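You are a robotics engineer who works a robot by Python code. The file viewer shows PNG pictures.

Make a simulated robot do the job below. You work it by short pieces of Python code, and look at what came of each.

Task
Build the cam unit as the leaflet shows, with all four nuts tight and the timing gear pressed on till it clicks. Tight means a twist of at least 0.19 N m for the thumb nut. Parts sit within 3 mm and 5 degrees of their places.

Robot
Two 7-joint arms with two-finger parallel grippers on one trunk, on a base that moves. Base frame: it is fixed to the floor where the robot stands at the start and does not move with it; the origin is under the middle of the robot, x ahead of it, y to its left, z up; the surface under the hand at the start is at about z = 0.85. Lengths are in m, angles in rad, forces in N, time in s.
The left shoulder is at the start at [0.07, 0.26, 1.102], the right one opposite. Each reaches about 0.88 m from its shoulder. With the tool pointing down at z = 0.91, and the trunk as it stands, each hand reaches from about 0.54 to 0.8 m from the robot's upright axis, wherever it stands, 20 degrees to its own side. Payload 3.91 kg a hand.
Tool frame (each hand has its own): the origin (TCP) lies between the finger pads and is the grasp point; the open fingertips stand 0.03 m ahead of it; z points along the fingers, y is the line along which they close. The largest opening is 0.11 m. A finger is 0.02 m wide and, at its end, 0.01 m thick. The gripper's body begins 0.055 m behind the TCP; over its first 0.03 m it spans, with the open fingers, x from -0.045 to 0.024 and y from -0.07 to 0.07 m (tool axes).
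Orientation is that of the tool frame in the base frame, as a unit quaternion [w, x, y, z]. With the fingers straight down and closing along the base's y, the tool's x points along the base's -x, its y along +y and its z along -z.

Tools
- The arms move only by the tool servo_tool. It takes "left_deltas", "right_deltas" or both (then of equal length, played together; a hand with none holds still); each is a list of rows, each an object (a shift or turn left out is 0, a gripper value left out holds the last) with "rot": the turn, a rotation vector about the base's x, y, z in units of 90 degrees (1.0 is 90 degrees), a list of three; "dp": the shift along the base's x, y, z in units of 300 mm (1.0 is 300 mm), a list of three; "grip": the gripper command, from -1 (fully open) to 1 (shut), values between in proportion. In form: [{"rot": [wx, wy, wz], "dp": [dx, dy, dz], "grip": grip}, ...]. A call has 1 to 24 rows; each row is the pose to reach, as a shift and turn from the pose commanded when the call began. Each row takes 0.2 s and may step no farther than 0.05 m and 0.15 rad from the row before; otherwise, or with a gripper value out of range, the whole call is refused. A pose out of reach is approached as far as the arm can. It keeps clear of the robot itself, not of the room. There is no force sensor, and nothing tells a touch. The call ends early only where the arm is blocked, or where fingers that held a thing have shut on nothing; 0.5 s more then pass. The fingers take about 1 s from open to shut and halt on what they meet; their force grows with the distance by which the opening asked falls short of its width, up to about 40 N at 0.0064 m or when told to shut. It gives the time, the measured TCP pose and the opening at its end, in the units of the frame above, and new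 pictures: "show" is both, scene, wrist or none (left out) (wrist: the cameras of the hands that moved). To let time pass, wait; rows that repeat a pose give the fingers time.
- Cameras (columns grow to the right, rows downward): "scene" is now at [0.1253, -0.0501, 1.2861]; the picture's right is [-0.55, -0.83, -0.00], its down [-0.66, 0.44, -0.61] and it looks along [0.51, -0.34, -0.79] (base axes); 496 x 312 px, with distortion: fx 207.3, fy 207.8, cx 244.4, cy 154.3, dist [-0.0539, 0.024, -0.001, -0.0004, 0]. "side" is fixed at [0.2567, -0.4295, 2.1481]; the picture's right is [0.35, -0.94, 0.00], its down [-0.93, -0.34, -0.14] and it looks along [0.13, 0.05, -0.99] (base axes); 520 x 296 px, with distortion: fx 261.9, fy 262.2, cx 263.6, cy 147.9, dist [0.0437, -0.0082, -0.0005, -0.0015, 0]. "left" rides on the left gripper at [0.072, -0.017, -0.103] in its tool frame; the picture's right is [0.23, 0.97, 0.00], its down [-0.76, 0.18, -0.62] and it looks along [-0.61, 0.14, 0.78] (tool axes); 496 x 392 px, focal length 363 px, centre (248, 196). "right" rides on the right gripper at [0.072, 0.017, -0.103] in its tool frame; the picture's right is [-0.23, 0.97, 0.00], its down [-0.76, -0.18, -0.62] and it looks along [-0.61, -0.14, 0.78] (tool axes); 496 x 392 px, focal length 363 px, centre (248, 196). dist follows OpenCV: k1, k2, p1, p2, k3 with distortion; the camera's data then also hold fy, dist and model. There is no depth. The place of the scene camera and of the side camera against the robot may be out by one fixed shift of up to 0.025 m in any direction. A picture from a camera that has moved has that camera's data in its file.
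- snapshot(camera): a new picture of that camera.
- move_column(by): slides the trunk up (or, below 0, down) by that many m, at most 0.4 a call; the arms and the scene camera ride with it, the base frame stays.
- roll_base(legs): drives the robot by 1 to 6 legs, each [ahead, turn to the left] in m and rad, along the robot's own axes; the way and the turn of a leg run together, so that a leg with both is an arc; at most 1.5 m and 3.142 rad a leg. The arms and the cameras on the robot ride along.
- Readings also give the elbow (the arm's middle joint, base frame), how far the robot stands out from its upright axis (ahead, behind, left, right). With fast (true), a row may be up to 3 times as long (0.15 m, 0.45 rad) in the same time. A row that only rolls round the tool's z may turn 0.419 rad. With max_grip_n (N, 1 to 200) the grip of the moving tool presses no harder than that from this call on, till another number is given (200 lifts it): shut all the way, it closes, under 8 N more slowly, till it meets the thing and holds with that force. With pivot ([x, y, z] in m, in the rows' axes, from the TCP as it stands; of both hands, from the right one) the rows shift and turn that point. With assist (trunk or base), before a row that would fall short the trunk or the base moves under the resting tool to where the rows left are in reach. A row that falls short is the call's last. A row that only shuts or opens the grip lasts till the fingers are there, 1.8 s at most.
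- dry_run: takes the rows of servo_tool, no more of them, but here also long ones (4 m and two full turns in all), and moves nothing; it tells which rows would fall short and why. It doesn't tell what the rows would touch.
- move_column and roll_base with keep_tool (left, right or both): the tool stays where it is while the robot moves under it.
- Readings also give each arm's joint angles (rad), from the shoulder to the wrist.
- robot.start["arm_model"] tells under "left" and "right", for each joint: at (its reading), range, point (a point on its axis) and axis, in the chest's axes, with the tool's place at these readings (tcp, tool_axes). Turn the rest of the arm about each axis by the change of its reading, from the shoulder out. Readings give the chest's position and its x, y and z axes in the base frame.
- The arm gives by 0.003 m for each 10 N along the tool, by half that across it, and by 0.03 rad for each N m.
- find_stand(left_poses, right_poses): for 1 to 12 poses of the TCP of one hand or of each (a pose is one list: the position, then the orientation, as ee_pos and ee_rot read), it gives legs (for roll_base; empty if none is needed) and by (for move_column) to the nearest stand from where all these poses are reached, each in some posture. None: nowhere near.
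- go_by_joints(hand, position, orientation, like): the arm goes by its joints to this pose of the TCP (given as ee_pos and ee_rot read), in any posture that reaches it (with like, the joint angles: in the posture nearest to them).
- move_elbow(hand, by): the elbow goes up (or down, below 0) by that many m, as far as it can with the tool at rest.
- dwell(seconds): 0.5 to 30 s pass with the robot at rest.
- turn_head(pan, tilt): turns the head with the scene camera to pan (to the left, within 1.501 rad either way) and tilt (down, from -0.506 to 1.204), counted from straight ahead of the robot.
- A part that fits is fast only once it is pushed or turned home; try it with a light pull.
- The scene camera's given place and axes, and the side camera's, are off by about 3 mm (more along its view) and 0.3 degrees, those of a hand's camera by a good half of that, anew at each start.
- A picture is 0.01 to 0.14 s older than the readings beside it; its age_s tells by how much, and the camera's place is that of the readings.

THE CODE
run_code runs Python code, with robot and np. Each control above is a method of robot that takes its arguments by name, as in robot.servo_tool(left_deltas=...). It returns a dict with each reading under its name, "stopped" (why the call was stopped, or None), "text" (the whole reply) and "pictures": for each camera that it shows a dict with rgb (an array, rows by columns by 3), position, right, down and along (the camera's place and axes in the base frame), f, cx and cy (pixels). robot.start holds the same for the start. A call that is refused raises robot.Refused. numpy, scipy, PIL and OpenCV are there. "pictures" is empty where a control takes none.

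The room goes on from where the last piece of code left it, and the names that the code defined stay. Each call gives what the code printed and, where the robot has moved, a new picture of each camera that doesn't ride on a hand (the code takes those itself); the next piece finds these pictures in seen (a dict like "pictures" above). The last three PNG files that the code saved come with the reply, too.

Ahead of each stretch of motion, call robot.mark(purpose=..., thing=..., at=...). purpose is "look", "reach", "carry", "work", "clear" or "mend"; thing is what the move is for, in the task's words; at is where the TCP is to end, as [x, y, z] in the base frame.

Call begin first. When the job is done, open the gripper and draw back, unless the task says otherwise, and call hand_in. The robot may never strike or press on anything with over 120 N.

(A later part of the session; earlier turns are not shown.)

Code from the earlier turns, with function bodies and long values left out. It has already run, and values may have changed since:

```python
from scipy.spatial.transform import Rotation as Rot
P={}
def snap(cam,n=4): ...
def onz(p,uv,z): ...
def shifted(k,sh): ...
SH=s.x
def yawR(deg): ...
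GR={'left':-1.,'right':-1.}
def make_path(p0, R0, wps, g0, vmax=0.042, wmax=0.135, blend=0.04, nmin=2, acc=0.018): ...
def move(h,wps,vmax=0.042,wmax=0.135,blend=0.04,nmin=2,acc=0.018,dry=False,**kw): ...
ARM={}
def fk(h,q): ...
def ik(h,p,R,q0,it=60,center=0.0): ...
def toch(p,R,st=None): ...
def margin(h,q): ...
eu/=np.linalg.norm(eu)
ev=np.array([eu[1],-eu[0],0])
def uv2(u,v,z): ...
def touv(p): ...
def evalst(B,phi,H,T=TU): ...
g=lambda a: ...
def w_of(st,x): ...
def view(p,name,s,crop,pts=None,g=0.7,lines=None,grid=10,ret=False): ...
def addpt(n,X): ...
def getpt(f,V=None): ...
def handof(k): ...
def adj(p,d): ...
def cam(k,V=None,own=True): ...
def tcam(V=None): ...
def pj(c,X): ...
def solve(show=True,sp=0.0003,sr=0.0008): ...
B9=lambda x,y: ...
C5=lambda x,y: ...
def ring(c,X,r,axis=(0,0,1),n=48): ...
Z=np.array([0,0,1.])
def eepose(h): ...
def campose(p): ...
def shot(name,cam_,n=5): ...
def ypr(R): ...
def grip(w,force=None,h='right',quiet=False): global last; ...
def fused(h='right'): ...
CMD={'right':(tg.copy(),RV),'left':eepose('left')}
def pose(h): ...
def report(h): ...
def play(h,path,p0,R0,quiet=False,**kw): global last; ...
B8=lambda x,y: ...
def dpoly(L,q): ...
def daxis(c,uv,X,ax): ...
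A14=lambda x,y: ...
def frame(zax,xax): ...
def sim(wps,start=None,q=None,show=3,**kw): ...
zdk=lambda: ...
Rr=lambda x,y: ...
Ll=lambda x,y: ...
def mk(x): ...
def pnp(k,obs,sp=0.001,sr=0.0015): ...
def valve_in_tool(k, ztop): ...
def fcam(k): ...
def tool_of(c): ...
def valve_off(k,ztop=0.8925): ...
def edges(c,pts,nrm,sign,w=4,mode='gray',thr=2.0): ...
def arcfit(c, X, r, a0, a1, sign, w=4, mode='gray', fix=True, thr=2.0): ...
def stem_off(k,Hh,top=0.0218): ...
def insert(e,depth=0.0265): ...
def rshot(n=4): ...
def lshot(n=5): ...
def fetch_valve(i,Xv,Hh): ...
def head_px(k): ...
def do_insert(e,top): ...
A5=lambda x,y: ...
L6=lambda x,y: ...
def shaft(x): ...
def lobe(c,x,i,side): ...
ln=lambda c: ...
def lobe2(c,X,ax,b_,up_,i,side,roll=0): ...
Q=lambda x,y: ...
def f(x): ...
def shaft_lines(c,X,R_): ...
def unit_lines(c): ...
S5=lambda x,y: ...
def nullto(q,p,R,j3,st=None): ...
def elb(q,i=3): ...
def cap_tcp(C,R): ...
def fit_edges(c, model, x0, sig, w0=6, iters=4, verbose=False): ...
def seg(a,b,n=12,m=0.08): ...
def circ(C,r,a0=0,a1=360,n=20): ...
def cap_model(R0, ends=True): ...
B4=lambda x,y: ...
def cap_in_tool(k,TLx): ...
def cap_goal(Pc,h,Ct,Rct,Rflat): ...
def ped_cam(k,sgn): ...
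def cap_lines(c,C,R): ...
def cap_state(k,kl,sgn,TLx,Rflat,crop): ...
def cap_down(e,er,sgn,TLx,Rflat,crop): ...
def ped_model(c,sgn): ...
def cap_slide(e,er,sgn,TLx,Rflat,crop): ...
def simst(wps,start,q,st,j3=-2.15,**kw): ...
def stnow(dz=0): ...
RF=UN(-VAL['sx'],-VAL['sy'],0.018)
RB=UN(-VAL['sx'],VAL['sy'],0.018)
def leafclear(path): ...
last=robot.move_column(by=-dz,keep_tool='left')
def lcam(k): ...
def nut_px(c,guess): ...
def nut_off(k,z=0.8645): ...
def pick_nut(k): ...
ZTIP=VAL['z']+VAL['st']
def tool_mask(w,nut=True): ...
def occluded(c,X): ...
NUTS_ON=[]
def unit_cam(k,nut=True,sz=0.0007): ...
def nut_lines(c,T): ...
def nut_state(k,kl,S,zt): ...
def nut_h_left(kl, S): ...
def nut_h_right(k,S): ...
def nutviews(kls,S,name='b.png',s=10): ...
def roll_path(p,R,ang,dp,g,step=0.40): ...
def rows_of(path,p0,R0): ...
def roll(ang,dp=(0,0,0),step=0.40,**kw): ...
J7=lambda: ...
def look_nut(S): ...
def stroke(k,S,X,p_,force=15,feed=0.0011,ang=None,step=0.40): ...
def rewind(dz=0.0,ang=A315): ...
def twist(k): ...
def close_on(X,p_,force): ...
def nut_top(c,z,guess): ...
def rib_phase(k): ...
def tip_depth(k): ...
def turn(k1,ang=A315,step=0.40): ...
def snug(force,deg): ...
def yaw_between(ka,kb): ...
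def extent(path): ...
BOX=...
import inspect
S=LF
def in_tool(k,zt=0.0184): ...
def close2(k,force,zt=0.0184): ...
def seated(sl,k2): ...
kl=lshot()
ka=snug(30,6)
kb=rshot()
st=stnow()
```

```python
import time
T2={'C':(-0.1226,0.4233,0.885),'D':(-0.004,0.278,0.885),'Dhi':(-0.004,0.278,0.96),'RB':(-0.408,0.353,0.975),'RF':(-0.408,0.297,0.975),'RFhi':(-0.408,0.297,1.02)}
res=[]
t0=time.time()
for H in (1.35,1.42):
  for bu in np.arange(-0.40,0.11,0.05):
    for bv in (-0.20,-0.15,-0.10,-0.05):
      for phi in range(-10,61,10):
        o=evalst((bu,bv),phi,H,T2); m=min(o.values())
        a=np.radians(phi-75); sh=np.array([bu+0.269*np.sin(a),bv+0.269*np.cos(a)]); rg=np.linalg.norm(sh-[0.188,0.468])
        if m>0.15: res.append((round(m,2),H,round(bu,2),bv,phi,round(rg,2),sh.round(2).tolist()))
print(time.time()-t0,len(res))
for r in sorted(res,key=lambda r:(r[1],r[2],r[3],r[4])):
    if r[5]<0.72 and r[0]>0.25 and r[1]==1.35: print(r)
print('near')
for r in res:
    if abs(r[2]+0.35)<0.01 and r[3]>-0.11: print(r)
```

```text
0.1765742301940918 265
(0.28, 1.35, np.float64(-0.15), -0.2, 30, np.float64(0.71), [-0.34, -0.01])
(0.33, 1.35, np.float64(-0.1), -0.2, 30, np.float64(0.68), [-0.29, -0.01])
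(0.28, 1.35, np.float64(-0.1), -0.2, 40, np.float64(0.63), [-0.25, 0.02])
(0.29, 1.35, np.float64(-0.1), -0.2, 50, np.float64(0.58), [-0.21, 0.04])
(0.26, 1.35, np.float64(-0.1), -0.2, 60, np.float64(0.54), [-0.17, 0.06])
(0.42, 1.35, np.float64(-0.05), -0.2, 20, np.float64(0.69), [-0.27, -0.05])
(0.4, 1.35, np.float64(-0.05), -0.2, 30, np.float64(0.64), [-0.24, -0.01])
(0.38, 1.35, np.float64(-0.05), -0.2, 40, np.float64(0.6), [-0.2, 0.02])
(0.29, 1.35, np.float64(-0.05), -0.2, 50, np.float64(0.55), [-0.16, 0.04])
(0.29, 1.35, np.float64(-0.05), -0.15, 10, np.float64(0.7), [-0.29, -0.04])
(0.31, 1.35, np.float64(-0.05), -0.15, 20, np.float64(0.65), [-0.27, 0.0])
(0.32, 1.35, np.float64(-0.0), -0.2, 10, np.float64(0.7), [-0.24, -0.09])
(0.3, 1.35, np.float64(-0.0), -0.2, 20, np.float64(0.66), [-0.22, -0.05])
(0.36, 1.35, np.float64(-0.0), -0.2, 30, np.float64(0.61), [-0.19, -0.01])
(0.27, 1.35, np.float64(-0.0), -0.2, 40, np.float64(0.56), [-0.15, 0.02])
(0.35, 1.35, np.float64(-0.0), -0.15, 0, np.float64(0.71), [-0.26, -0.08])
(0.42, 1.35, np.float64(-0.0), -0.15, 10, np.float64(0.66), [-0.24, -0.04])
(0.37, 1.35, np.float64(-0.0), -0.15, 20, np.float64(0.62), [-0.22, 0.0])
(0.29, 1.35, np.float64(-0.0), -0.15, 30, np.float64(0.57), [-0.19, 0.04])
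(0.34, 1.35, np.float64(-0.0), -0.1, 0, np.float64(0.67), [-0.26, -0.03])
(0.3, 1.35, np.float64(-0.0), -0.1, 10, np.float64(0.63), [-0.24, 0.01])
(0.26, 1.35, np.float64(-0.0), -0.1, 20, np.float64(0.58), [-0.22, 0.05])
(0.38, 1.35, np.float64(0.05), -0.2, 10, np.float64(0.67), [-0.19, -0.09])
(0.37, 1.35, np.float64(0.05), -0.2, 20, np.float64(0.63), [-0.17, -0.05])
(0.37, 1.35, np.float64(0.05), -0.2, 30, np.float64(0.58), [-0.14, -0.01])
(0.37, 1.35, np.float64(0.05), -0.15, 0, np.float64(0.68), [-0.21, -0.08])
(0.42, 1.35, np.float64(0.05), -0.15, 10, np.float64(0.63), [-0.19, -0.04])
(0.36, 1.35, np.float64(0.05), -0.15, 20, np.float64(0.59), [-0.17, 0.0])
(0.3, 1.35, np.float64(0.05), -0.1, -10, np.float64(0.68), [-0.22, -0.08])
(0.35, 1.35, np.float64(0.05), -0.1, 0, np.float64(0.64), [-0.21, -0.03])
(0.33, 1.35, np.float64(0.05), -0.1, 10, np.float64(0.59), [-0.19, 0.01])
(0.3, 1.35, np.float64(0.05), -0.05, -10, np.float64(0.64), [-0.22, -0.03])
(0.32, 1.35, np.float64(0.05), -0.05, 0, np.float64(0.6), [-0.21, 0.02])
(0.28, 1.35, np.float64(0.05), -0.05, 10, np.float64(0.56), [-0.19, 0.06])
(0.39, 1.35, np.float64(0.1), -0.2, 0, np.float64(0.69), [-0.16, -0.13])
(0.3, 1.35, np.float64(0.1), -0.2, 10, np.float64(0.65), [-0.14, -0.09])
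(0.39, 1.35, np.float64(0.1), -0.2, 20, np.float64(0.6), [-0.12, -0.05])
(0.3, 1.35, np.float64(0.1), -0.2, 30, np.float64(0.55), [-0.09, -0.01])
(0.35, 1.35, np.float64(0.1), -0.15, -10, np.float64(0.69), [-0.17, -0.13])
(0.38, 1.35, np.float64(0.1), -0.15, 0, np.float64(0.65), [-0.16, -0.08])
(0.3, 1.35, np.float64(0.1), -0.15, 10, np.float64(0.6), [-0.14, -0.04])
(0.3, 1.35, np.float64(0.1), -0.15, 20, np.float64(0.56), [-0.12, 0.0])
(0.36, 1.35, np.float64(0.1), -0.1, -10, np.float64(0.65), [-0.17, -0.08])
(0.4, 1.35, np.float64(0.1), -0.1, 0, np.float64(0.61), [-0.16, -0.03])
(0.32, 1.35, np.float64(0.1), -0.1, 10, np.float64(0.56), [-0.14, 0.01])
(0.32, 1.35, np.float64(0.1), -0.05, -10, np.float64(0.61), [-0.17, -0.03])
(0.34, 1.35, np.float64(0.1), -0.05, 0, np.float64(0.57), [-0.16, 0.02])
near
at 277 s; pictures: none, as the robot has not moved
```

```python
def best_q(h,p,R,st,seeds,ign7=True):
    pc,Rc=toch(p,R,st); best=(-1,None)
    for s0 in seeds:
        q,e=ik(h,pc,Rc,s0,80,0.5)
        if e<1e-3:
            m=margin(h,q); m=m[:6].min() if ign7 else m.min()
            if m>best[0]: best=(round(float(m),2),q)
    return best
def mkst(bu,bv,phi,H): w=uv2(bu,bv,0); return (w[0],w[1],np.radians(phi-17.1),H)
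def pressR(th,psi=0):
    t=np.radians(th); return Rot.from_rotvec(eu*np.radians(psi))*frame(np.cos(t)*eu-np.sin(t)*Z,-(np.sin(t)*eu+np.cos(t)*Z))
def pickR(th,az):
    t=np.radians(th); a=np.radians(az); d=np.sin(a)*eu+np.cos(a)*ev; return frame(-np.cos(t)*Z+np.sin(t)*d,np.sin(t)*Z+np.cos(t)*d)
G0=uv2(0.188,0.468,0.857); NOSE=uv2(-0.438,0.3245,0.921)
q0=np.array(last['right_joint angles'])
seeds=[np.r_[1.5,0.4,-2.1,1.5,-1.0,0.1,j] for j in(-2,0,2)]
for cand in [(0.05,-0.13,10,1.35),(0.0,-0.15,20,1.35),(-0.05,-0.18,30,1.35),(0.1,-0.1,0,1.35),(0.0,-0.12,5,1.35),(0.05,-0.13,10,1.30)]:
    st=mkst(*cand); print(cand,evalst(cand[:2],cand[2],cand[3],T2))
    for nm,R_,X_ in [('pick20',pickR(38,20),G0),('pick50',pickR(38,50),G0),('pick90',pickR(38,90),G0),('press',pressR(38),NOSE),('pre',pressR(38),NOSE-0.04*eu),('press+30',pressR(38,30),NOSE),('press-30',pressR(38,-30),NOSE)]:
        m,q=best_q('right',X_-R_.apply([0,0,0.02]),R_,st,seeds)
        if q is None: print('  ',nm,'none'); continue
        F=fk('right',q)[2]; print('  ',nm,m,q.round(2),'elb',touv(w_of(st,F[3])).round(2),'J5',touv(w_of(st,F[4])).round(2),'J6',touv(w_of(st,F[5])).round(2))
```

```text
(0.05, -0.13, 10, 1.35) {'C': 0.44, 'D': 0.42, 'Dhi': 0.41, 'RB': 0.45, 'RF': 0.44, 'RFhi': 0.48}
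   pick20 0.47 [ 0.88  0.07 -1.4   1.22 -0.49 -1.03 -1.42] elb [-0.14  0.27  1.11] J5 [0.08 0.35 1.06] J6 [0.14 0.35 1.02]
   pick50 0.59 [ 0.95  0.18 -1.47  1.24 -0.53 -0.59 -1.76] elb [-0.18  0.3   1.13] J5 [0.03 0.39 1.07] J6 [0.09 0.38 1.02]
   pick90 0.51 [ 1.16  0.11 -1.78  0.91 -0.57  0.21 -2.16] elb [-0.15  0.33  1.19] J5 [0.02 0.45 1.09] J6 [0.06 0.47 1.02]
   press 0.55 [ 0.93  1.28 -1.65  1.   -0.92  1.11 -0.05] elb [-0.52  0.15  1.27] J5 [-0.59  0.33  1.13] J6 [-0.6   0.32  1.05]
   pre 0.59 [ 1.06  1.22 -1.97  0.8  -0.82  1.33 -0.07] elb [-0.51  0.17  1.26] J5 [-0.61  0.33  1.12] J6 [-0.64  0.32  1.05]
   press+30 0.09 [ 1.23  1.02 -2.47  0.75 -0.43  1.59  0.65] elb [-0.47  0.23  1.26] J5 [-0.56  0.37  1.1 ] J6 [-0.6   0.39  1.03]
   press-30 1.04 [ 0.12  1.44 -1.03  1.3  -0.04  0.97  0.11] elb [-0.56  0.07  1.28] J5 [-0.6   0.22  1.1 ] J6 [-0.6   0.26  1.03]
(0.0, -0.15, 20, 1.35) {'C': 0.5, 'D': 0.37, 'Dhi': 0.37, 'RB': 0.41, 'RF': 0.45, 'RFhi': 0.39}
   pick20 0.54 [ 0.9   0.14 -1.37  1.2  -0.54 -1.05 -1.3 ] elb [-0.14  0.29  1.12] J5 [0.08 0.36 1.06] J6 [0.14 0.35 1.02]
   pick50 0.67 [ 0.94  0.27 -1.43  1.25 -0.51 -0.62 -1.7 ] elb [-0.18  0.32  1.14] J5 [0.03 0.39 1.07] J6 [0.09 0.38 1.02]
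   pick90 0.64 [ 1.14  0.24 -1.72  0.95 -0.56  0.15 -2.11] elb [-0.16  0.34  1.19] J5 [0.02 0.46 1.09] J6 [0.06 0.47 1.02]
   press 0.98 [ 0.17  1.52 -1.13  1.31 -0.3   1.03  0.41] elb [-0.57  0.15  1.3 ] J5 [-0.6   0.3   1.12] J6 [-0.6   0.32  1.05]
   pre 0.85 [ 0.22  1.48 -1.15  1.13 -0.45  1.16  0.26] elb [-0.56  0.16  1.29] J5 [-0.63  0.31  1.12] J6 [-0.64  0.32  1.05]
   press+30 0.36 [ 1.12  1.21 -2.21  0.88 -0.85  1.45  0.32] elb [-0.5   0.25  1.26] J5 [-0.57  0.4   1.1 ] J6 [-0.6   0.39  1.03]
   press-30 0.8 [-0.11  1.53 -1.25  1.4   0.67  0.8   0.49] elb [-0.57  0.14  1.3 ] J5 [-0.62  0.2   1.08] J6 [-0.6   0.26  1.03]
(-0.05, -0.18, 30, 1.35) {'C': 0.5, 'D': 0.45, 'Dhi': 0.4, 'RB': 0.57, 'RF': 0.42, 'RFhi': 0.33}
   pick20 0.62 [ 0.92  0.22 -1.32  1.13 -0.57 -1.02 -1.22] elb [-0.13  0.3   1.13] J5 [0.08 0.36 1.07] J6 [0.14 0.35 1.02]
   pick50 0.77 [ 0.94  0.37 -1.38  1.21 -0.51 -0.62 -1.65] elb [-0.18  0.32  1.14] J5 [0.03 0.39 1.07] J6 [0.09 0.38 1.02]
   pick90 0.75 [ 1.13  0.35 -1.68  0.92 -0.53  0.16 -2.07] elb [-0.16  0.35  1.19] J5 [0.02 0.46 1.09] J6 [0.06 0.47 1.02]
   press 0.95 [-0.1   1.59 -1.3   1.38  0.52  0.94  0.9 ] elb [-0.57  0.2   1.33] J5 [-0.62  0.28  1.11] J6 [-0.6   0.32  1.05]
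   pre 0.72 [-0.19  1.54 -1.31  1.18  0.75  1.05  1.07] elb [-0.57  0.2   1.31] J5 [-0.65  0.27  1.1 ] J6 [-0.64  0.32  1.05]
   press+30 0.68 [ 0.65  1.41 -1.65  1.03 -0.78  1.33  0.43] elb [-0.53  0.24  1.28] J5 [-0.58  0.39  1.11] J6 [-0.6   0.39  1.03]
   press-30 0.42 [-0.29  1.53 -1.37  1.41  1.05  0.63  0.65] elb [-0.57  0.19  1.3 ] J5 [-0.63  0.2   1.08] J6 [-0.6   0.26  1.03]
(0.1, -0.1, 0, 1.35) {'C': 0.47, 'D': 0.4, 'Dhi': 0.41, 'RB': 0.42, 'RF': 0.45, 'RFhi': 0.46}
   pick20 0.42 [ 0.85  0.02 -1.45  1.28 -0.47 -1.02 -1.51] elb [-0.14  0.26  1.1 ] J5 [0.07 0.35 1.06] J6 [0.14 0.35 1.02]
   pick50 0.52 [ 0.95  0.12 -1.51  1.27 -0.54 -0.56 -1.82] elb [-0.17  0.28  1.13] J5 [0.03 0.38 1.07] J6 [0.09 0.38 1.02]
   pick90 0.42 [ 1.17  0.02 -1.83  0.92 -0.59  0.24 -2.21] elb [-0.14  0.31  1.19] J5 [0.02 0.45 1.09] J6 [0.06 0.47 1.02]
   press 0.42 [ 1.22  1.02 -2.14  0.76 -0.83  1.35 -0.07] elb [-0.47  0.17  1.26] J5 [-0.57  0.33  1.12] J6 [-0.6   0.32  1.05]
   pre 0.27 [ 1.18  1.01 -2.29  0.62 -0.36  1.52  0.27] elb [-0.47  0.17  1.25] J5 [-0.6   0.3   1.11] J6 [-0.64  0.32  1.05]
   press+30 0.14 [ 1.03  0.82 -2.34  0.31  0.22  1.87  1.23] elb [-0.42  0.19  1.19] J5 [-0.57  0.33  1.07] J6 [-0.6   0.39  1.03]
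   press-30 0.78 [ 0.7   1.25 -1.33  1.03 -0.68  1.07 -0.34] elb [-0.51  0.07  1.24] J5 [-0.59  0.24  1.11] J6 [-0.6   0.26  1.03]
(0.0, -0.12, 5, 1.35) {'C': 0.43, 'D': 0.39, 'Dhi': 0.42, 'RB': 0.39, 'RF': 0.37, 'RFhi': 0.33}
   pick20 0.22 [ 0.88 -0.18 -1.42  0.95 -0.4  -0.97 -1.56] elb [-0.13  0.25  1.12] J5 [0.07 0.34 1.06] J6 [0.14 0.35 1.02]
   pick50 0.33 [ 0.97 -0.07 -1.51  0.99 -0.52 -0.52 -1.8 ] elb [-0.17  0.28  1.14] J5 [0.03 0.38 1.07] J6 [0.09 0.38 1.02]
   pick90 0.19 [ 1.16 -0.21 -1.95  0.54 -0.52  0.4  -2.09] elb [-0.12  0.29  1.2 ] J5 [0.03 0.44 1.09] J6 [0.06 0.47 1.02]
   press 0.56 [ 0.9   1.24 -1.48  1.22 -0.91  0.89  0.1 ] elb [-0.59  0.12  1.26] J5 [-0.61  0.32  1.13] J6 [-0.6   0.32  1.05]
   pre 0.51 [ 1.03  1.2  -1.69  1.04 -0.96  1.04 -0.04] elb [-0.58  0.14  1.26] J5 [-0.63  0.33  1.13] J6 [-0.64  0.32  1.05]
   press+30 0.23 [ 1.29  0.9  -2.34  0.86 -0.87  1.42  0.38] elb [-0.51  0.23  1.26] J5 [-0.57  0.4   1.1 ] J6 [-0.6   0.39  1.03]
   press-30 1.05 [ 0.26  1.36 -0.97  1.46 -0.34  0.77 -0.02] elb [-0.61  0.05  1.26] J5 [-0.61  0.22  1.1 ] J6 [-0.6   0.26  1.03]
(0.05, -0.13, 10, 1.3) {'C': 0.44, 'D': 0.42, 'Dhi': 0.4, 'RB': 0.46, 'RF': 0.48, 'RFhi': 0.44}
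   pick20 0.48 [ 0.92  0.08 -1.3   1.33 -0.74 -1.11 -1.27] elb [-0.14  0.29  1.08] J5 [0.08 0.36 1.06] J6 [0.14 0.35 1.02]
   pick50 0.61 [ 1.01  0.21 -1.41  1.37 -0.68 -0.65 -1.65] elb [-0.19  0.31  1.1 ] J5 [0.03 0.39 1.07] J6 [0.09 0.38 1.02]
   pick90 0.58 [ 1.23  0.18 -1.71  1.07 -0.66  0.14 -2.1 ] elb [-0.17  0.34  1.17] J5 [0.02 0.46 1.09] J6 [0.06 0.47 1.02]
   press 0.44 [ 1.05  1.38 -1.65  1.14 -1.03  1.06 -0.04] elb [-0.54  0.13  1.25] J5 [-0.59  0.33  1.13] J6 [-0.6   0.32  1.05]
   pre 0.43 [ 1.27  1.29 -2.05  0.91 -1.03  1.27 -0.18] elb [-0.52  0.16  1.25] J5 [-0.62  0.34  1.12] J6 [-0.64  0.32  1.05]
   press+30 none
   press-30 1.0 [ 0.17  1.57 -1.11  1.43  0.07  0.94  0.23] elb [-0.56  0.07  1.27] J5 [-0.6   0.21  1.09] J6 [-0.6   0.26  1.03]
at 277 s; pictures: none, as the robot has not moved
```

```python
ks=[k_ for k_ in P if not (k_[0] in 'rl' and k_[1:].isdigit())]
for k_ in ks: print(k_,touv(np.array(P[k_]['position'])).round(2),touv(np.array(P[k_]['along'])).round(2),P[k_]['rgb'].shape)
sd=snap('side'); 
ln=[[pj(sd,uv2(-0.3375+0.62*np.sin(a),-0.049+0.62*np.cos(a),1.12)) for a in np.radians(np.arange(90,180,5))]]
view(sd,'a.png',2,(0,0,520,296),lines=ln,grid=50)
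```

```text
s0 [-0.01  0.13  1.29] [-0.17  0.59 -0.79] (312, 496, 3)
side0 [-0.34  0.37  2.15] [ 0.08  0.11 -0.99] (296, 520, 3)
s1 [0.05 0.15 1.32] [ 0.29  0.8  -0.52] (312, 496, 3)
s2 [0.05 0.15 1.32] [ 0.29  0.8  -0.52] (312, 496, 3)
side1 [-0.34  0.37  2.15] [ 0.08  0.11 -0.99] (296, 520, 3)
s3 [-0.31  0.07  1.59] [ 0.01  0.5  -0.87] (312, 496, 3)
side2 [-0.34  0.37  2.15] [ 0.08  0.11 -0.99] (296, 520, 3)
s4 [-0.31  0.07  1.59] [ 0.01  0.5  -0.87] (312, 496, 3)
side3 [-0.34  0.37  2.15] [ 0.08  0.11 -0.99] (296, 520, 3)
at 277 s; pictures: a.png
```

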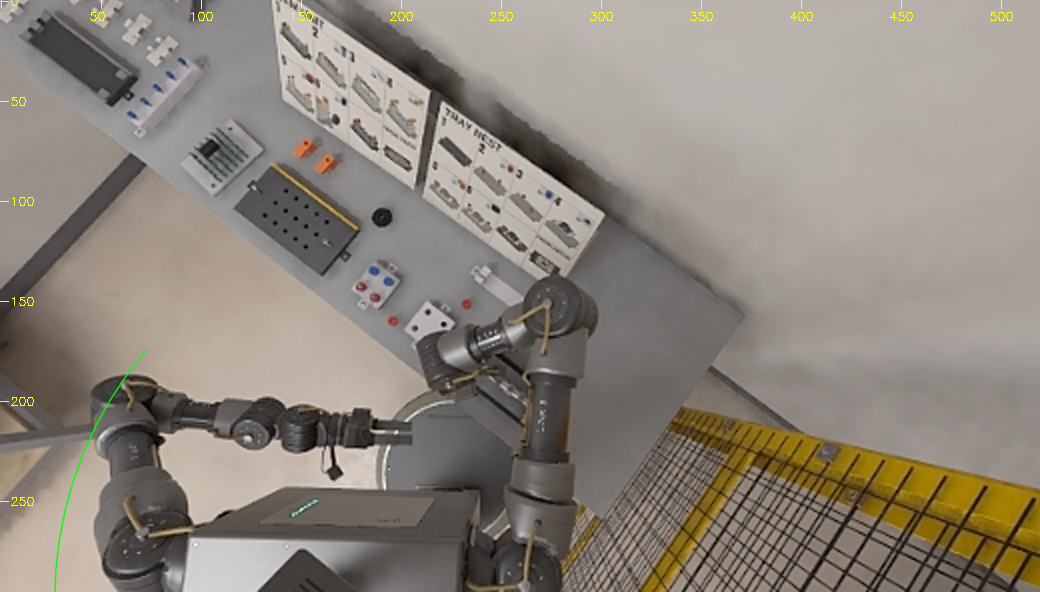

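```python
p,R=pose('right'); q=np.array(last['right_joint angles'])
wps=[(p+Z*0.03,R),(uv2(-0.19,0.33,1.03),yawR(150))]
simst(wps,(p,R),q,stnow())
robot.mark(purpose='clear',thing='thumb nut 2',at=wps[-1][0].tolist())
move('right',wps)
robot.mark(purpose='look',thing='floor on the way to the last nuts and the timing gear',at=wps[-1][0].tolist())
last=robot.turn_head(pan=1.5,tilt=0.75); sc=snap('scene'); P['sL']=sc
ln=[[pj(sc,uv2(cu+0.62*np.sin(a),cv+0.62*np.cos(a),z_)) for a in np.radians(np.arange(90,176,5))] for cu,cv in((-0.3375,-0.049),(-0.02,-0.165)) for z_ in (0,)]
view(sc,'a.png',2.5,(0,0,496,312),lines=ln,grid=50)
```

```text
n 7 err 0.0001 marg [1.25 0.59 0.52 0.25 0.28 1.74 1.28] elb u min -0.332 q [ 1.72  0.2  -1.99  2.13 -1.16 -0.08  1.15] elb [-0.33  0.49  1.39] J5 [-0.19  0.33  1.3 ] J6 [-0.19  0.33  1.22]
t 278.9 cmd [-0.19  0.33  1.03] [150.   0.   0.] | ee [-0.5 -0.7  1.1] cam [-2.   0.5  1.7] fk [-2.5 -0.8  0.9] | rot [ 3.9 -2.1 -0.3] [ 3.4 -2.7  0.6] | w 0.0405 q [ 1.69  0.21 -1.95  2.13 -1.21 -0.08  1.15] elb u -0.33 H 1.3489
at 281 s; pictures: scene, side, a.png
```

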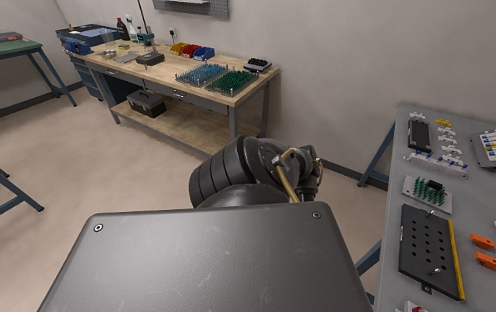

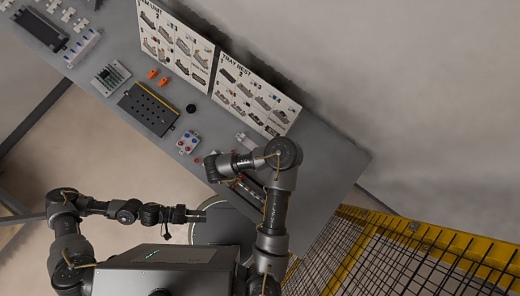

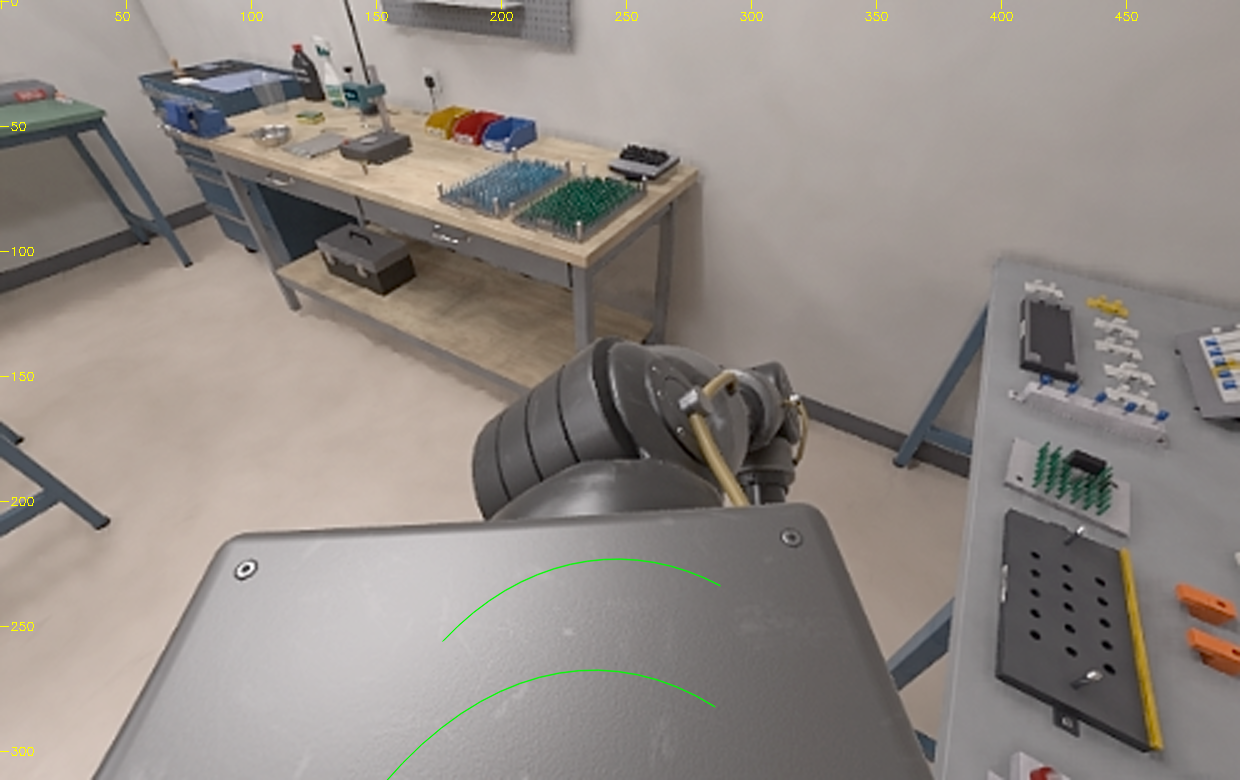

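```python
print('leg',touv(onz(sc,(42,209),0)),touv(onz(sc,(8,176),0)),'wood corner',touv(onz(sc,(233,103),0.85)),touv(onz(sc,(118,123),0)),'bench foot L',touv(onz(sc,(360,186),0)))
view(P['s4'],'a.png',2,(0,0,496,312),grid=50); view(P['s2'],'b.png',2,(0,0,496,312),grid=50)
print(last['text'])
```

```text
leg [-0.3139 -2.0706  0.    ] [-0.3092 -2.7939  0.    ] wood corner [ 0.8141 -0.7758  0.85  ] [ 0.852  -2.6779  0.    ] bench foot L [1.3917 0.2545 0.    ]
t: 281.3
left_ee_pos: [0.0528, -0.2263, 1.0177]
left_ee_rot: [0.117, -0.069, 0.783, -0.607]
left_width: 0.11
left_joint angles: [0.723, 0.771, -1.874, 2.347, 0.066, -0.173, 1.988]
left_elbow: [-0.0572, 0.2507, 1.1241]
right_ee_pos: [0.2588, -0.2787, 1.031]
right_ee_rot: [0.001, 0.966, -0.259, -0.002]
right_width: 0.0405
right_joint angles: [1.689, 0.211, -1.946, 2.133, -1.211, -0.079, 1.154]
right_elbow: [0.3724, -0.4637, 1.382]
trunk travel left (down, up): [-0.86, 0.08]
robot x, y, heading: [-0.1453, -0.3055, 0.312]
stands out: [0.509, 0.284, 0.576, 0.387]
chest position: [-0.1464, -0.3082, 1.3489]
chest axes: [[0.9508, 0.3098, -0.0002], [-0.3098, 0.9508, -0.0001], [0.0001, 0.0001, 1.0]]
head pan, tilt: [1.501, 0.75]
at 281 s; pictures: a.png, b.png
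```

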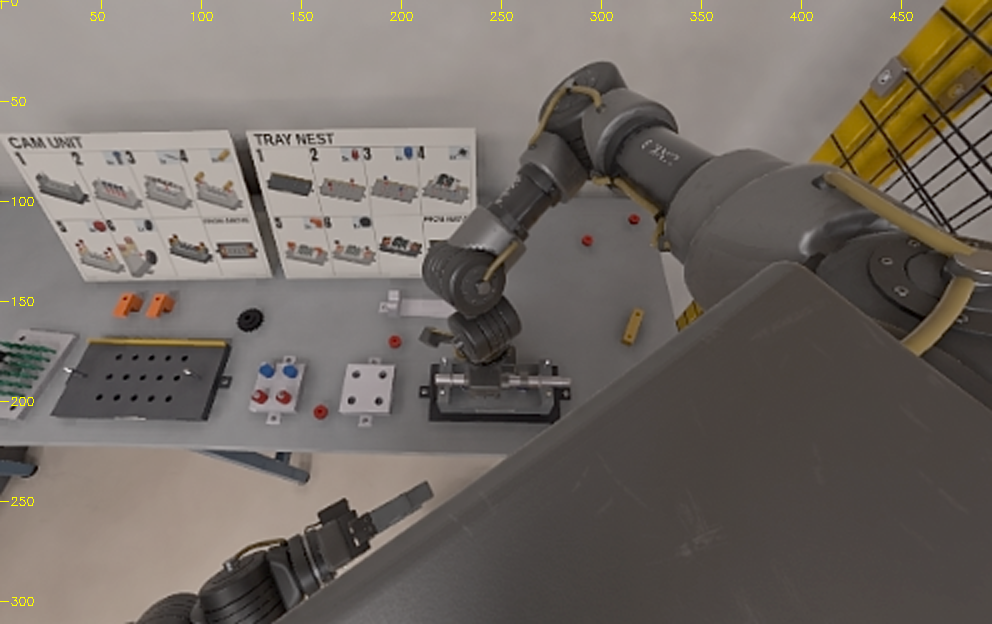

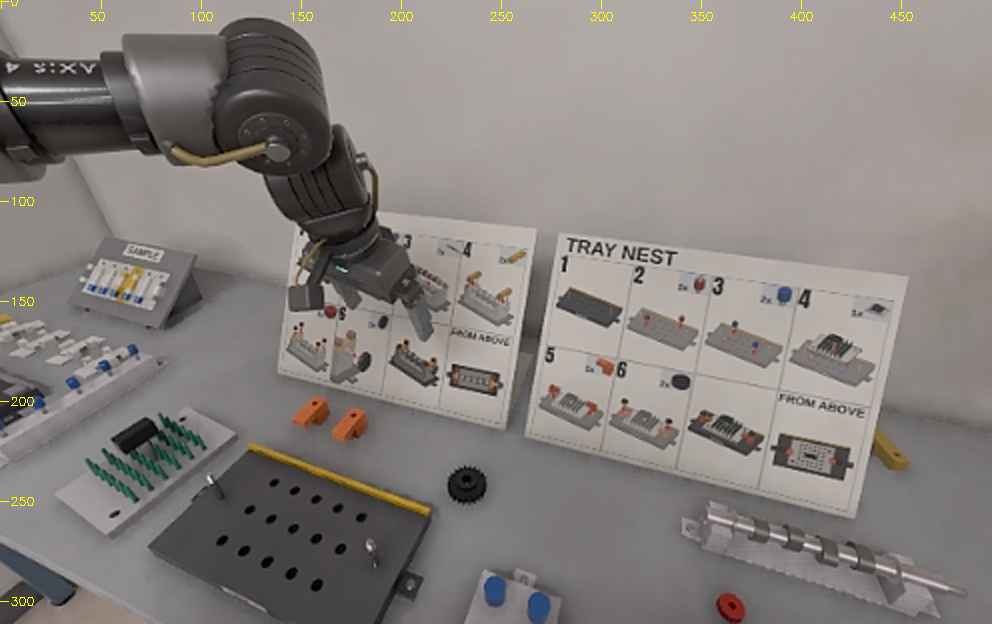

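```python
robot.mark(purpose='reach',thing='thumb nut 3',at=uv2(0.05,0.236,1.03).tolist())
last=robot.roll_base(legs=[[0,1.309],[0.338,0],[0,-1.50]]); print(last['text'])
last=robot.turn_head(pan=-0.62,tilt=0.95); sc=snap('scene'); P['s5']=sc; P['side5']=snap('side')
CMD['right']=fused('right'); CMD['left']=fused('left'); st=stnow(); print(touv(np.r_[st[0],st[1],0]),np.degrees(st[2])+17.1,st[3]); print(touv(pose('right')[0]),ypr(pose('right')[1]),touv(pose('left')[0]))
view(sc,'a.png',2.5,(0,0,496,312),pts=[pj(shifted('s5',SH),x) for x in(uv2(-0.004,0.278,0.8645),uv2(-0.1226,0.4233,0.8645),G0,RB,RF)],grid=50)
```

```text
t: 290.3
left_ee_pos: [0.0502, 0.0703, 1.0157]
left_ee_rot: [0.051, 0.015, 0.786, -0.616]
left_width: 0.11
left_joint angles: [0.721, 0.771, -1.873, 2.349, 0.065, -0.173, 1.988]
left_elbow: [0.0421, 0.5567, 1.1241]
right_ee_pos: [0.2408, -0.0248, 1.0308]
right_ee_rot: [0.0, 0.933, -0.36, 0.0]
right_width: 0.0405
right_joint angles: [1.688, 0.211, -1.948, 2.138, -1.213, -0.089, 1.157]
right_elbow: [0.3143, -0.2277, 1.3813]
trunk travel left (down, up): [-0.859, 0.081]
robot x, y, heading: [-0.1604, 0.0338, 0.101]
stands out: [0.51, 0.284, 0.576, 0.388]
chest position: [-0.161, 0.0352, 1.3504]
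chest axes: [[0.9948, 0.1019, -0.0002], [-0.1019, 0.9948, 0.0004], [0.0002, -0.0003, 1.0]]
head pan, tilt: [1.501, 0.75]
[-0.0133 -0.1646  0.    ] 22.9485602002856 1.3504
[0.0466 0.2376 1.0307] [137.8547   0.1464  -0.0504] [0.0823 0.0272 1.0156]
at 293 s; pictures: scene, side, a.png
```

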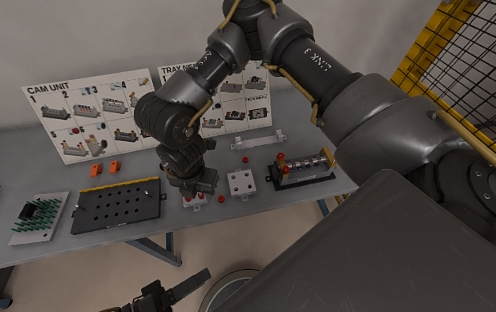

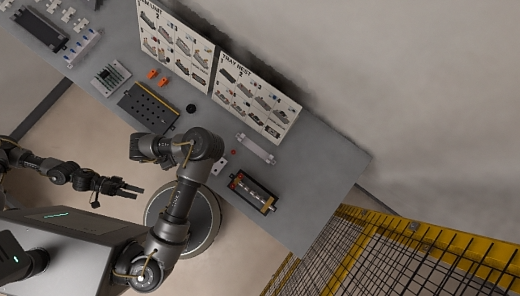

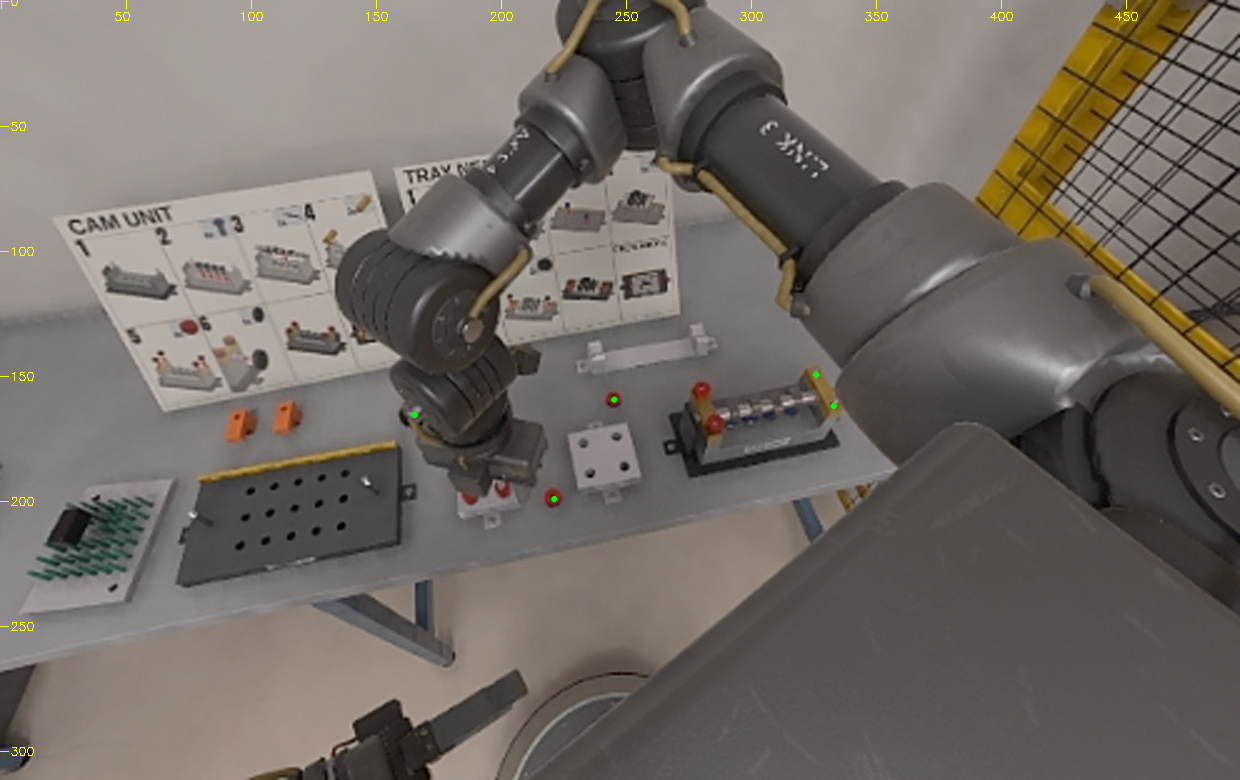

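```python
k=rshot(); c=fcam(k); ND=uv2(-0.004,0.278,0.8645)
view(c,'a.png',2,(0,0,496,392),[pj(c,ND)],grid=50)
p,R=pose('right'); q=np.array(last['right_joint angles']); st=stnow()
for yp in (190,205):
    s1,q1=simst([(ND+Z*0.075,yawR(yp)),(ND+Z*0.045,yawR(yp))],(p,R),q,st)
    s2,q2=simst([(ND+Z*0.0185,yawR(yp))],s1,q1,st)
    s3,q3=simst([(ND+Z*0.07,yawR(yp)),(uv2(-0.13,0.29,1.02),yawR(yp+20)),(np.r_[RB[:2],1.02],yawR(280)),(np.r_[RB[:2],0.99],yawR(280))],s2,q2,st)
```

```text
n 10 err 0.0001 marg [1.28 0.62 0.47 0.38 0.28 1.7  1.9 ] elb u min -0.187 q [ 1.44  0.36 -2.08  1.93 -1.08 -0.31 -0.12] elb [-0.19  0.37  1.29] J5 [0.   0.3  1.17] J6 [-0.    0.28  1.1 ]
n 3 err 0.0001 marg [1.55 0.77 0.49 0.6  0.39 1.67 2.82] elb u min -0.189 q [ 1.37  0.37 -2.07  1.86 -1.07 -0.34 -0.19] elb [-0.19  0.37  1.26] J5 [0.   0.3  1.15] J6 [-0.    0.28  1.07]
n 17 err 0.0 marg [1.15 0.77 0.45 0.18 0.14 1.68 0.17] elb u min -0.557 q [ 1.72  1.52 -2.09  1.93 -1.21 -0.12 -2.83] elb [-0.55  0.19  1.34] J5 [-0.42  0.36  1.26] J6 [-0.41  0.35  1.18]
n 12 err 0.0001 marg [1.27 0.62 0.47 0.38 0.28 1.7  1.9 ] elb u min -0.187 q [ 1.44  0.36 -2.08  1.93 -1.08 -0.31 -0.38] elb [-0.19  0.37  1.29] J5 [0.   0.3  1.17] J6 [-0.    0.28  1.1 ]
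n 3 err 0.0001 marg [1.55 0.77 0.49 0.6  0.39 1.67 2.56] elb u min -0.189 q [ 1.37  0.37 -2.07  1.86 -1.07 -0.34 -0.45] elb [-0.19  0.37  1.26] J5 [0.   0.3  1.15] J6 [-0.    0.28  1.07]
n 15 err 0.0 marg [1.15 0.77 0.45 0.18 0.14 1.68 0.17] elb u min -0.556 q [ 1.72  1.52 -2.1   1.93 -1.21 -0.12 -2.83] elb [-0.55  0.19  1.34] J5 [-0.42  0.36  1.26] J6 [-0.41  0.35  1.18]
at 293 s; pictures: a.png
```

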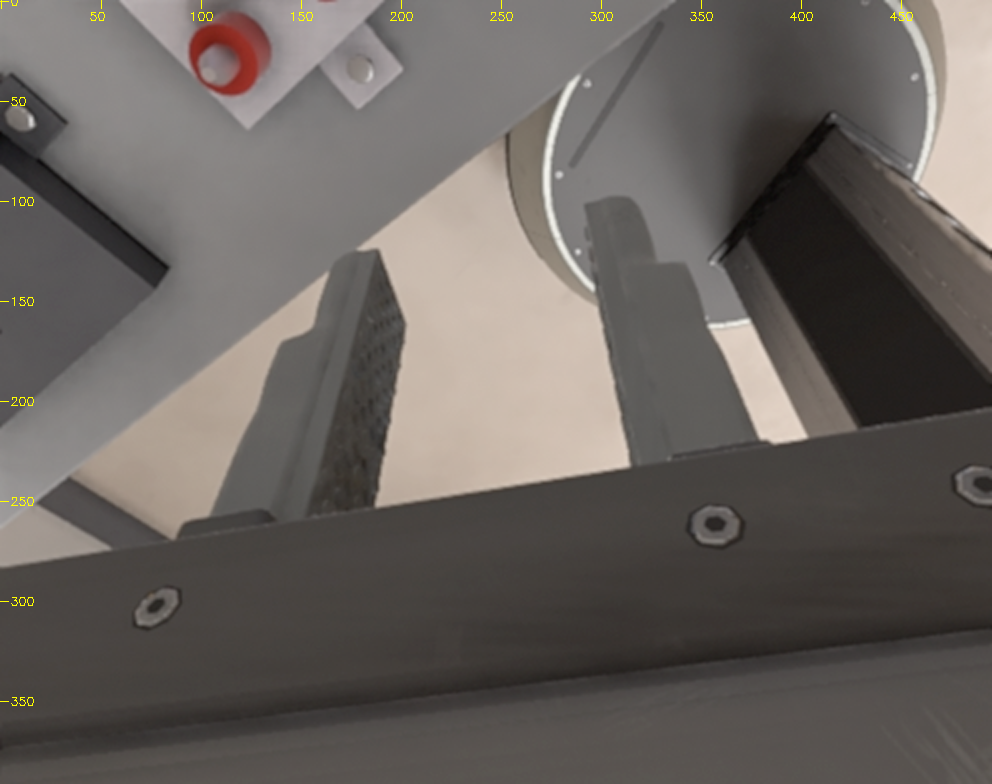

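```python
robot.mark(purpose='reach',thing='thumb nut 3',at=(ND+Z*0.0185).tolist())
move('right',[(ND+Z*0.075,yawR(228)),(ND+Z*0.045,yawR(240))],wmax=0.145)
k=rshot(); e,et=nut_off(k); c=fcam(k); p,R=pose('right')
ln=[[pj(c,p+e+R.apply([x_,sg*y_,0])-Z*0.0115) for x_,y_ in((-.01,.018),(.01,.018),(.01,.032),(-.01,.032),(-.01,.018))] for sg in(1,-1)]
view(c,'a.png',2,(0,0,496,392),[pj(c,ND)],lines=ln,grid=50)
```

```text
t 296.1 cmd [-0.004   0.278   0.9095] [-120.    0.    0.] | ee [ 1.2 -1.4  0.5] cam [ 0.7 -0.4  0.8] fk [ 1.5 -1.6  1.4] | rot [ 1.3 -4.3 -4.4] [ 0.8 -4.2 -2.4] | w 0.0405 q [ 1.51  0.31 -2.2   1.94 -0.98 -0.27 -0.95] elb u -0.17 H 1.3502 
nut r 3.15 11.88 off [  0.0157   1.6677 -45.6527] tool [ 0.5902  1.6198 45.6506]
at 296 s; pictures: scene, side, a.png
```

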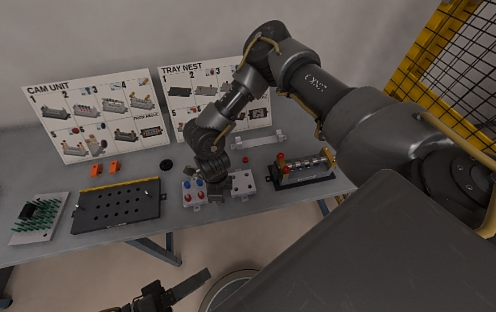

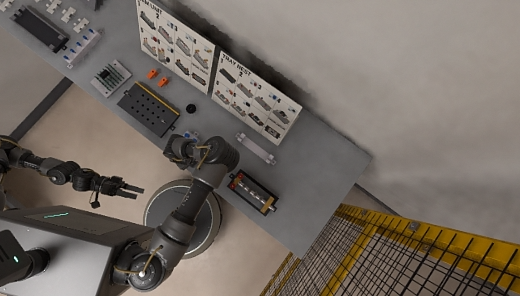

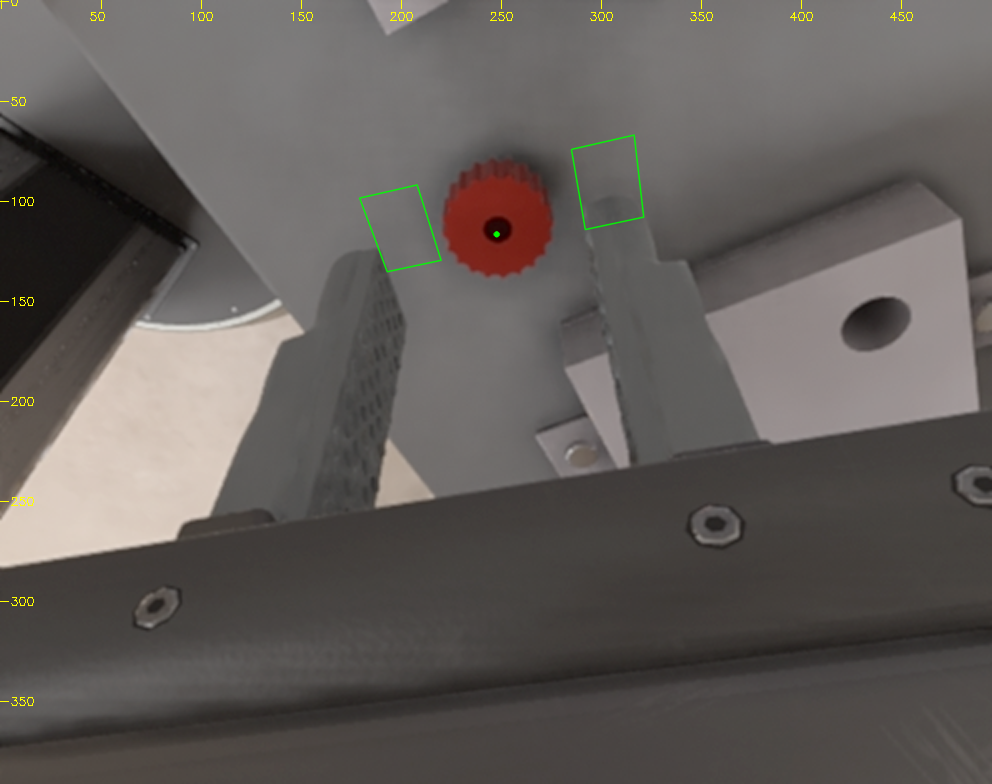

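```python
et=pick_nut(k); print(et,last['right_width'])
S=RB; p,R=pose('right'); q=np.array(last['right_joint angles'])
wps=[(p+Z*0.06,R),(uv2(-0.09,0.34,1.015),yawR(246)),(uv2(-0.25,0.385,1.02),yawR(260)),(np.r_[S[:2],1.02],yawR(275)),(np.r_[S[:2],1.008],yawR(275))]
simst(wps,(p,R),q,stnow()); path=make_path(p,R,wps,GR['right']); print(leafclear(path))
for a in path: print(touv(a[0]).round(3),end=' ')
```

```text
nut r 3.15 11.88 off [  0.0157   1.6677 -45.6527] tool [ 0.5902  1.6198 45.6506]
t 297.5 cmd [-0.004   0.2797  0.882 ] [-120.    0.    0.] | ee [ 1.4 -0.8 -1. ] cam [ 1.7  0.8 -1.5] fk [ 1.9 -1.6 -0.6] | rot [ 1.3 -4.3 -7.2] [ 0.5 -2.7 -3.5] | w 0.0364 q [ 1.42  0.33 -2.16  1.86 -0.99 -0.31 -1.03] elb u -0.18 H 1.3505 
nut r 3.15 12.18 off [ -0.2991  -0.4574 -16.2984] tool [-0.3414 -0.3771 16.2996]
t 298.3 cmd [-0.0043  0.2792  0.8842] [-120.    0.    0.] | ee [ 1.7  0.4 -0.9] cam [1.7 1.1 0.7] fk [ 0.6 -1.6 -1.4] | rot [ 1.3 -4.3 -7.2] [ 0.7 -3.2 -1.8] | w 0.0364 q [ 1.42  0.33 -2.16  1.87 -1.   -0.31 -1.02] elb u -0.18 H 1.3484 
nut r 3.15 12.19 off [  0.2555  -0.2175 -19.6183] tool [ 0.2716 -0.2691 19.6174]
t 300.2 cmd [-0.0043  0.2792  0.8842] [-120.    0.    0.] | ee [ 1.5  0.2 -0.8] cam [1.5 0.9 0.7] fk [ 1.4 -1.5 -1.1] | rot [ 2.6 -5.8 -7.2] [ 1.8 -4.1 -1.6] | w 0.0238 q [ 1.42  0.33 -2.16  1.87 -1.   -0.31 -1.02] elb u -0.18 H 1.3484 
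nut r 3.15 12.14 off [ -0.3421  -0.4489 -19.6663] tool [-0.3366 -0.3408 19.6686]
[-0.0003 -0.0003  0.0197] 0.0238
n 15 err 0.0 marg [1.13 0.75 0.45 0.41 0.14 1.7  0.28] elb u min -0.558 q [ 1.79  1.54 -2.09  1.96 -1.29 -0.1  -2.73] elb [-0.56  0.19  1.34] J5 [-0.41  0.36  1.28] J6 [-0.41  0.35  1.2 ]
0.212
[-0.004  0.279  0.898] [-0.006  0.28   0.928] [-0.022  0.291  0.958] [-0.049  0.311  0.981] [-0.077  0.33   1.002] [-0.11   0.345  1.014] [-0.148  0.356  1.017] [-0.186  0.367  1.018] [-0.225  0.377  1.019] [-0.264  0.38   1.02 ] [-0.304  0.374  1.02 ] [-0.343  0.366  1.02 ] [-0.383  0.358  1.02 ] [-0.408  0.353  1.018] [-0.408  0.352  1.008]
at 300 s; pictures: scene, side, a.png
```

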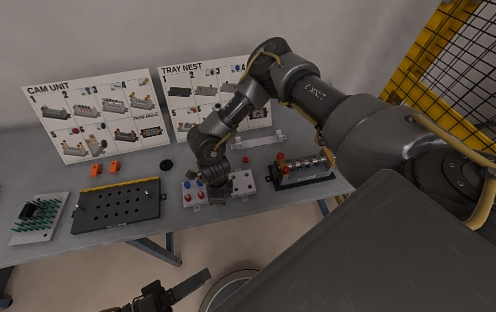

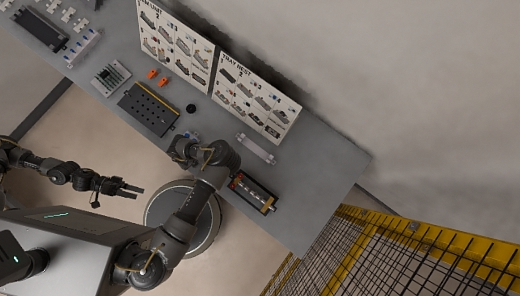

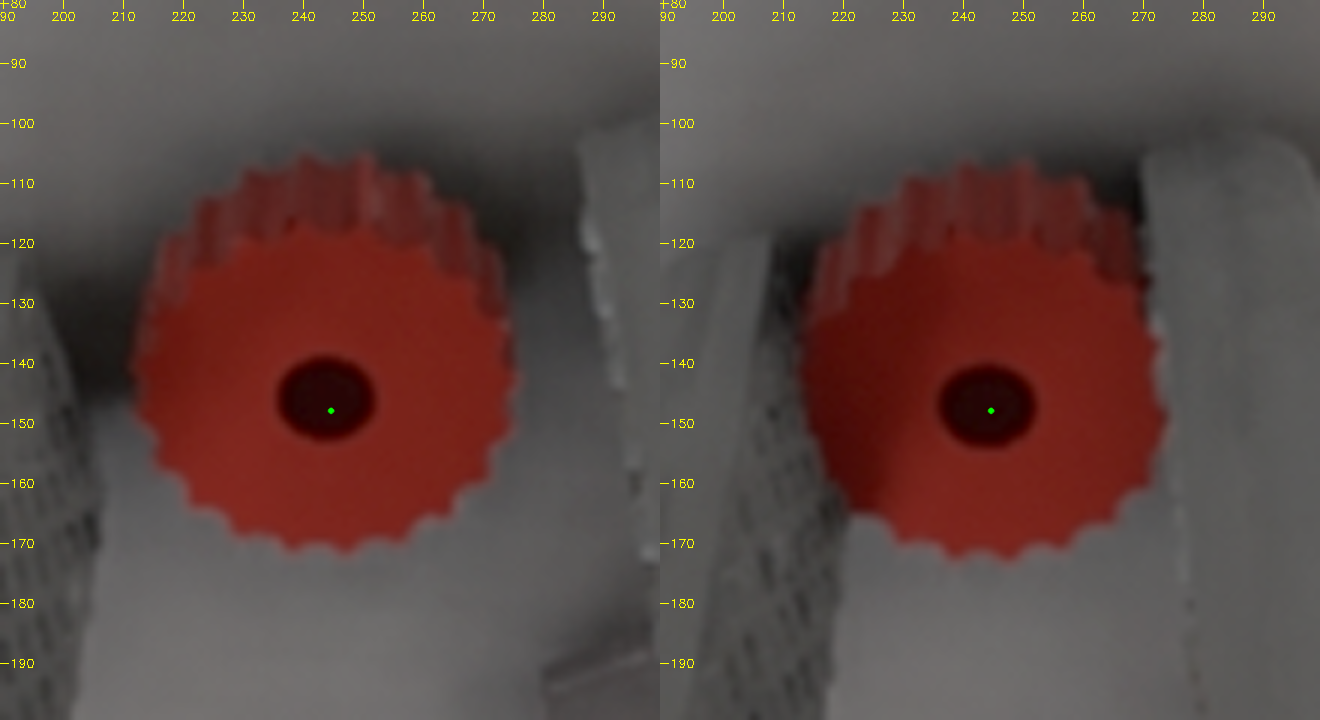

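```python
robot.mark(purpose='carry',thing='thumb nut 3',at=np.r_[S[:2],0.978].tolist())
move('right',wps)
def nut_state_r(k,S,zt):
    c,L_=unit_cam(k); p_,R_=tool_of(c); T,r_,r2=nut_top(c,(p_+R_.apply([0,0,zt]))[2],p_); e=T-np.r_[S[:2],ZTIP+0.0145]; print('nut bottom - stud tip',touv(e)*1e3,'in tool',R_.inv().apply(T-p_)*1e3,'r',r2,'w',P[k]['w'])
    L2=[[pj(c,x) for x in circ(np.r_[s_[:2],z_],0.003)] for s_ in (RB,RF) for z_ in(ZTIP,0.939)]
    view(c,'a.png',3,(60,0,440,240),[pj(c,T)],lines=list(L_)+L2,grid=20); return e,c
k=rshot(); e,c=nut_state_r(k,S,0.0193); q_=pj(c,S+Z*0.006).astype(int)
view(c,'b.png',16,(q_[0]-25,q_[1]-22,q_[0]+25,q_[1]+22),[pj(c,np.r_[S[:2],ZTIP]),pj(c,S)])
```

```text
t 303.7 cmd [-0.4084  0.3524  1.008 ] [-85.   0.   0.] | ee [ 1.1 -1.3 -1.5] cam [-0.8 -0.4 -1.7] fk [-0.2 -0.6 -0.8] | rot [ 2.6 -5.4 -5.3] [ 4.  -3.3 -2.3] | w 0.0238 q [ 1.88  1.54 -2.18  1.97 -1.29 -0.11 -2.71] elb u -0.56 H 1.3471 
edge fit: n 85 mean px 0.29
unit shift [-0.1911 -0.2171 -0.181 ] [0.1772 0.3018 4.3636]
nut bottom - stud tip [-0.2128 -0.8611 22.8549] in tool [-0.3778 -0.2944 19.3023] r 0.012040544830895271 w 0.0238
at 304 s; pictures: scene, side, a.png, b.png
```

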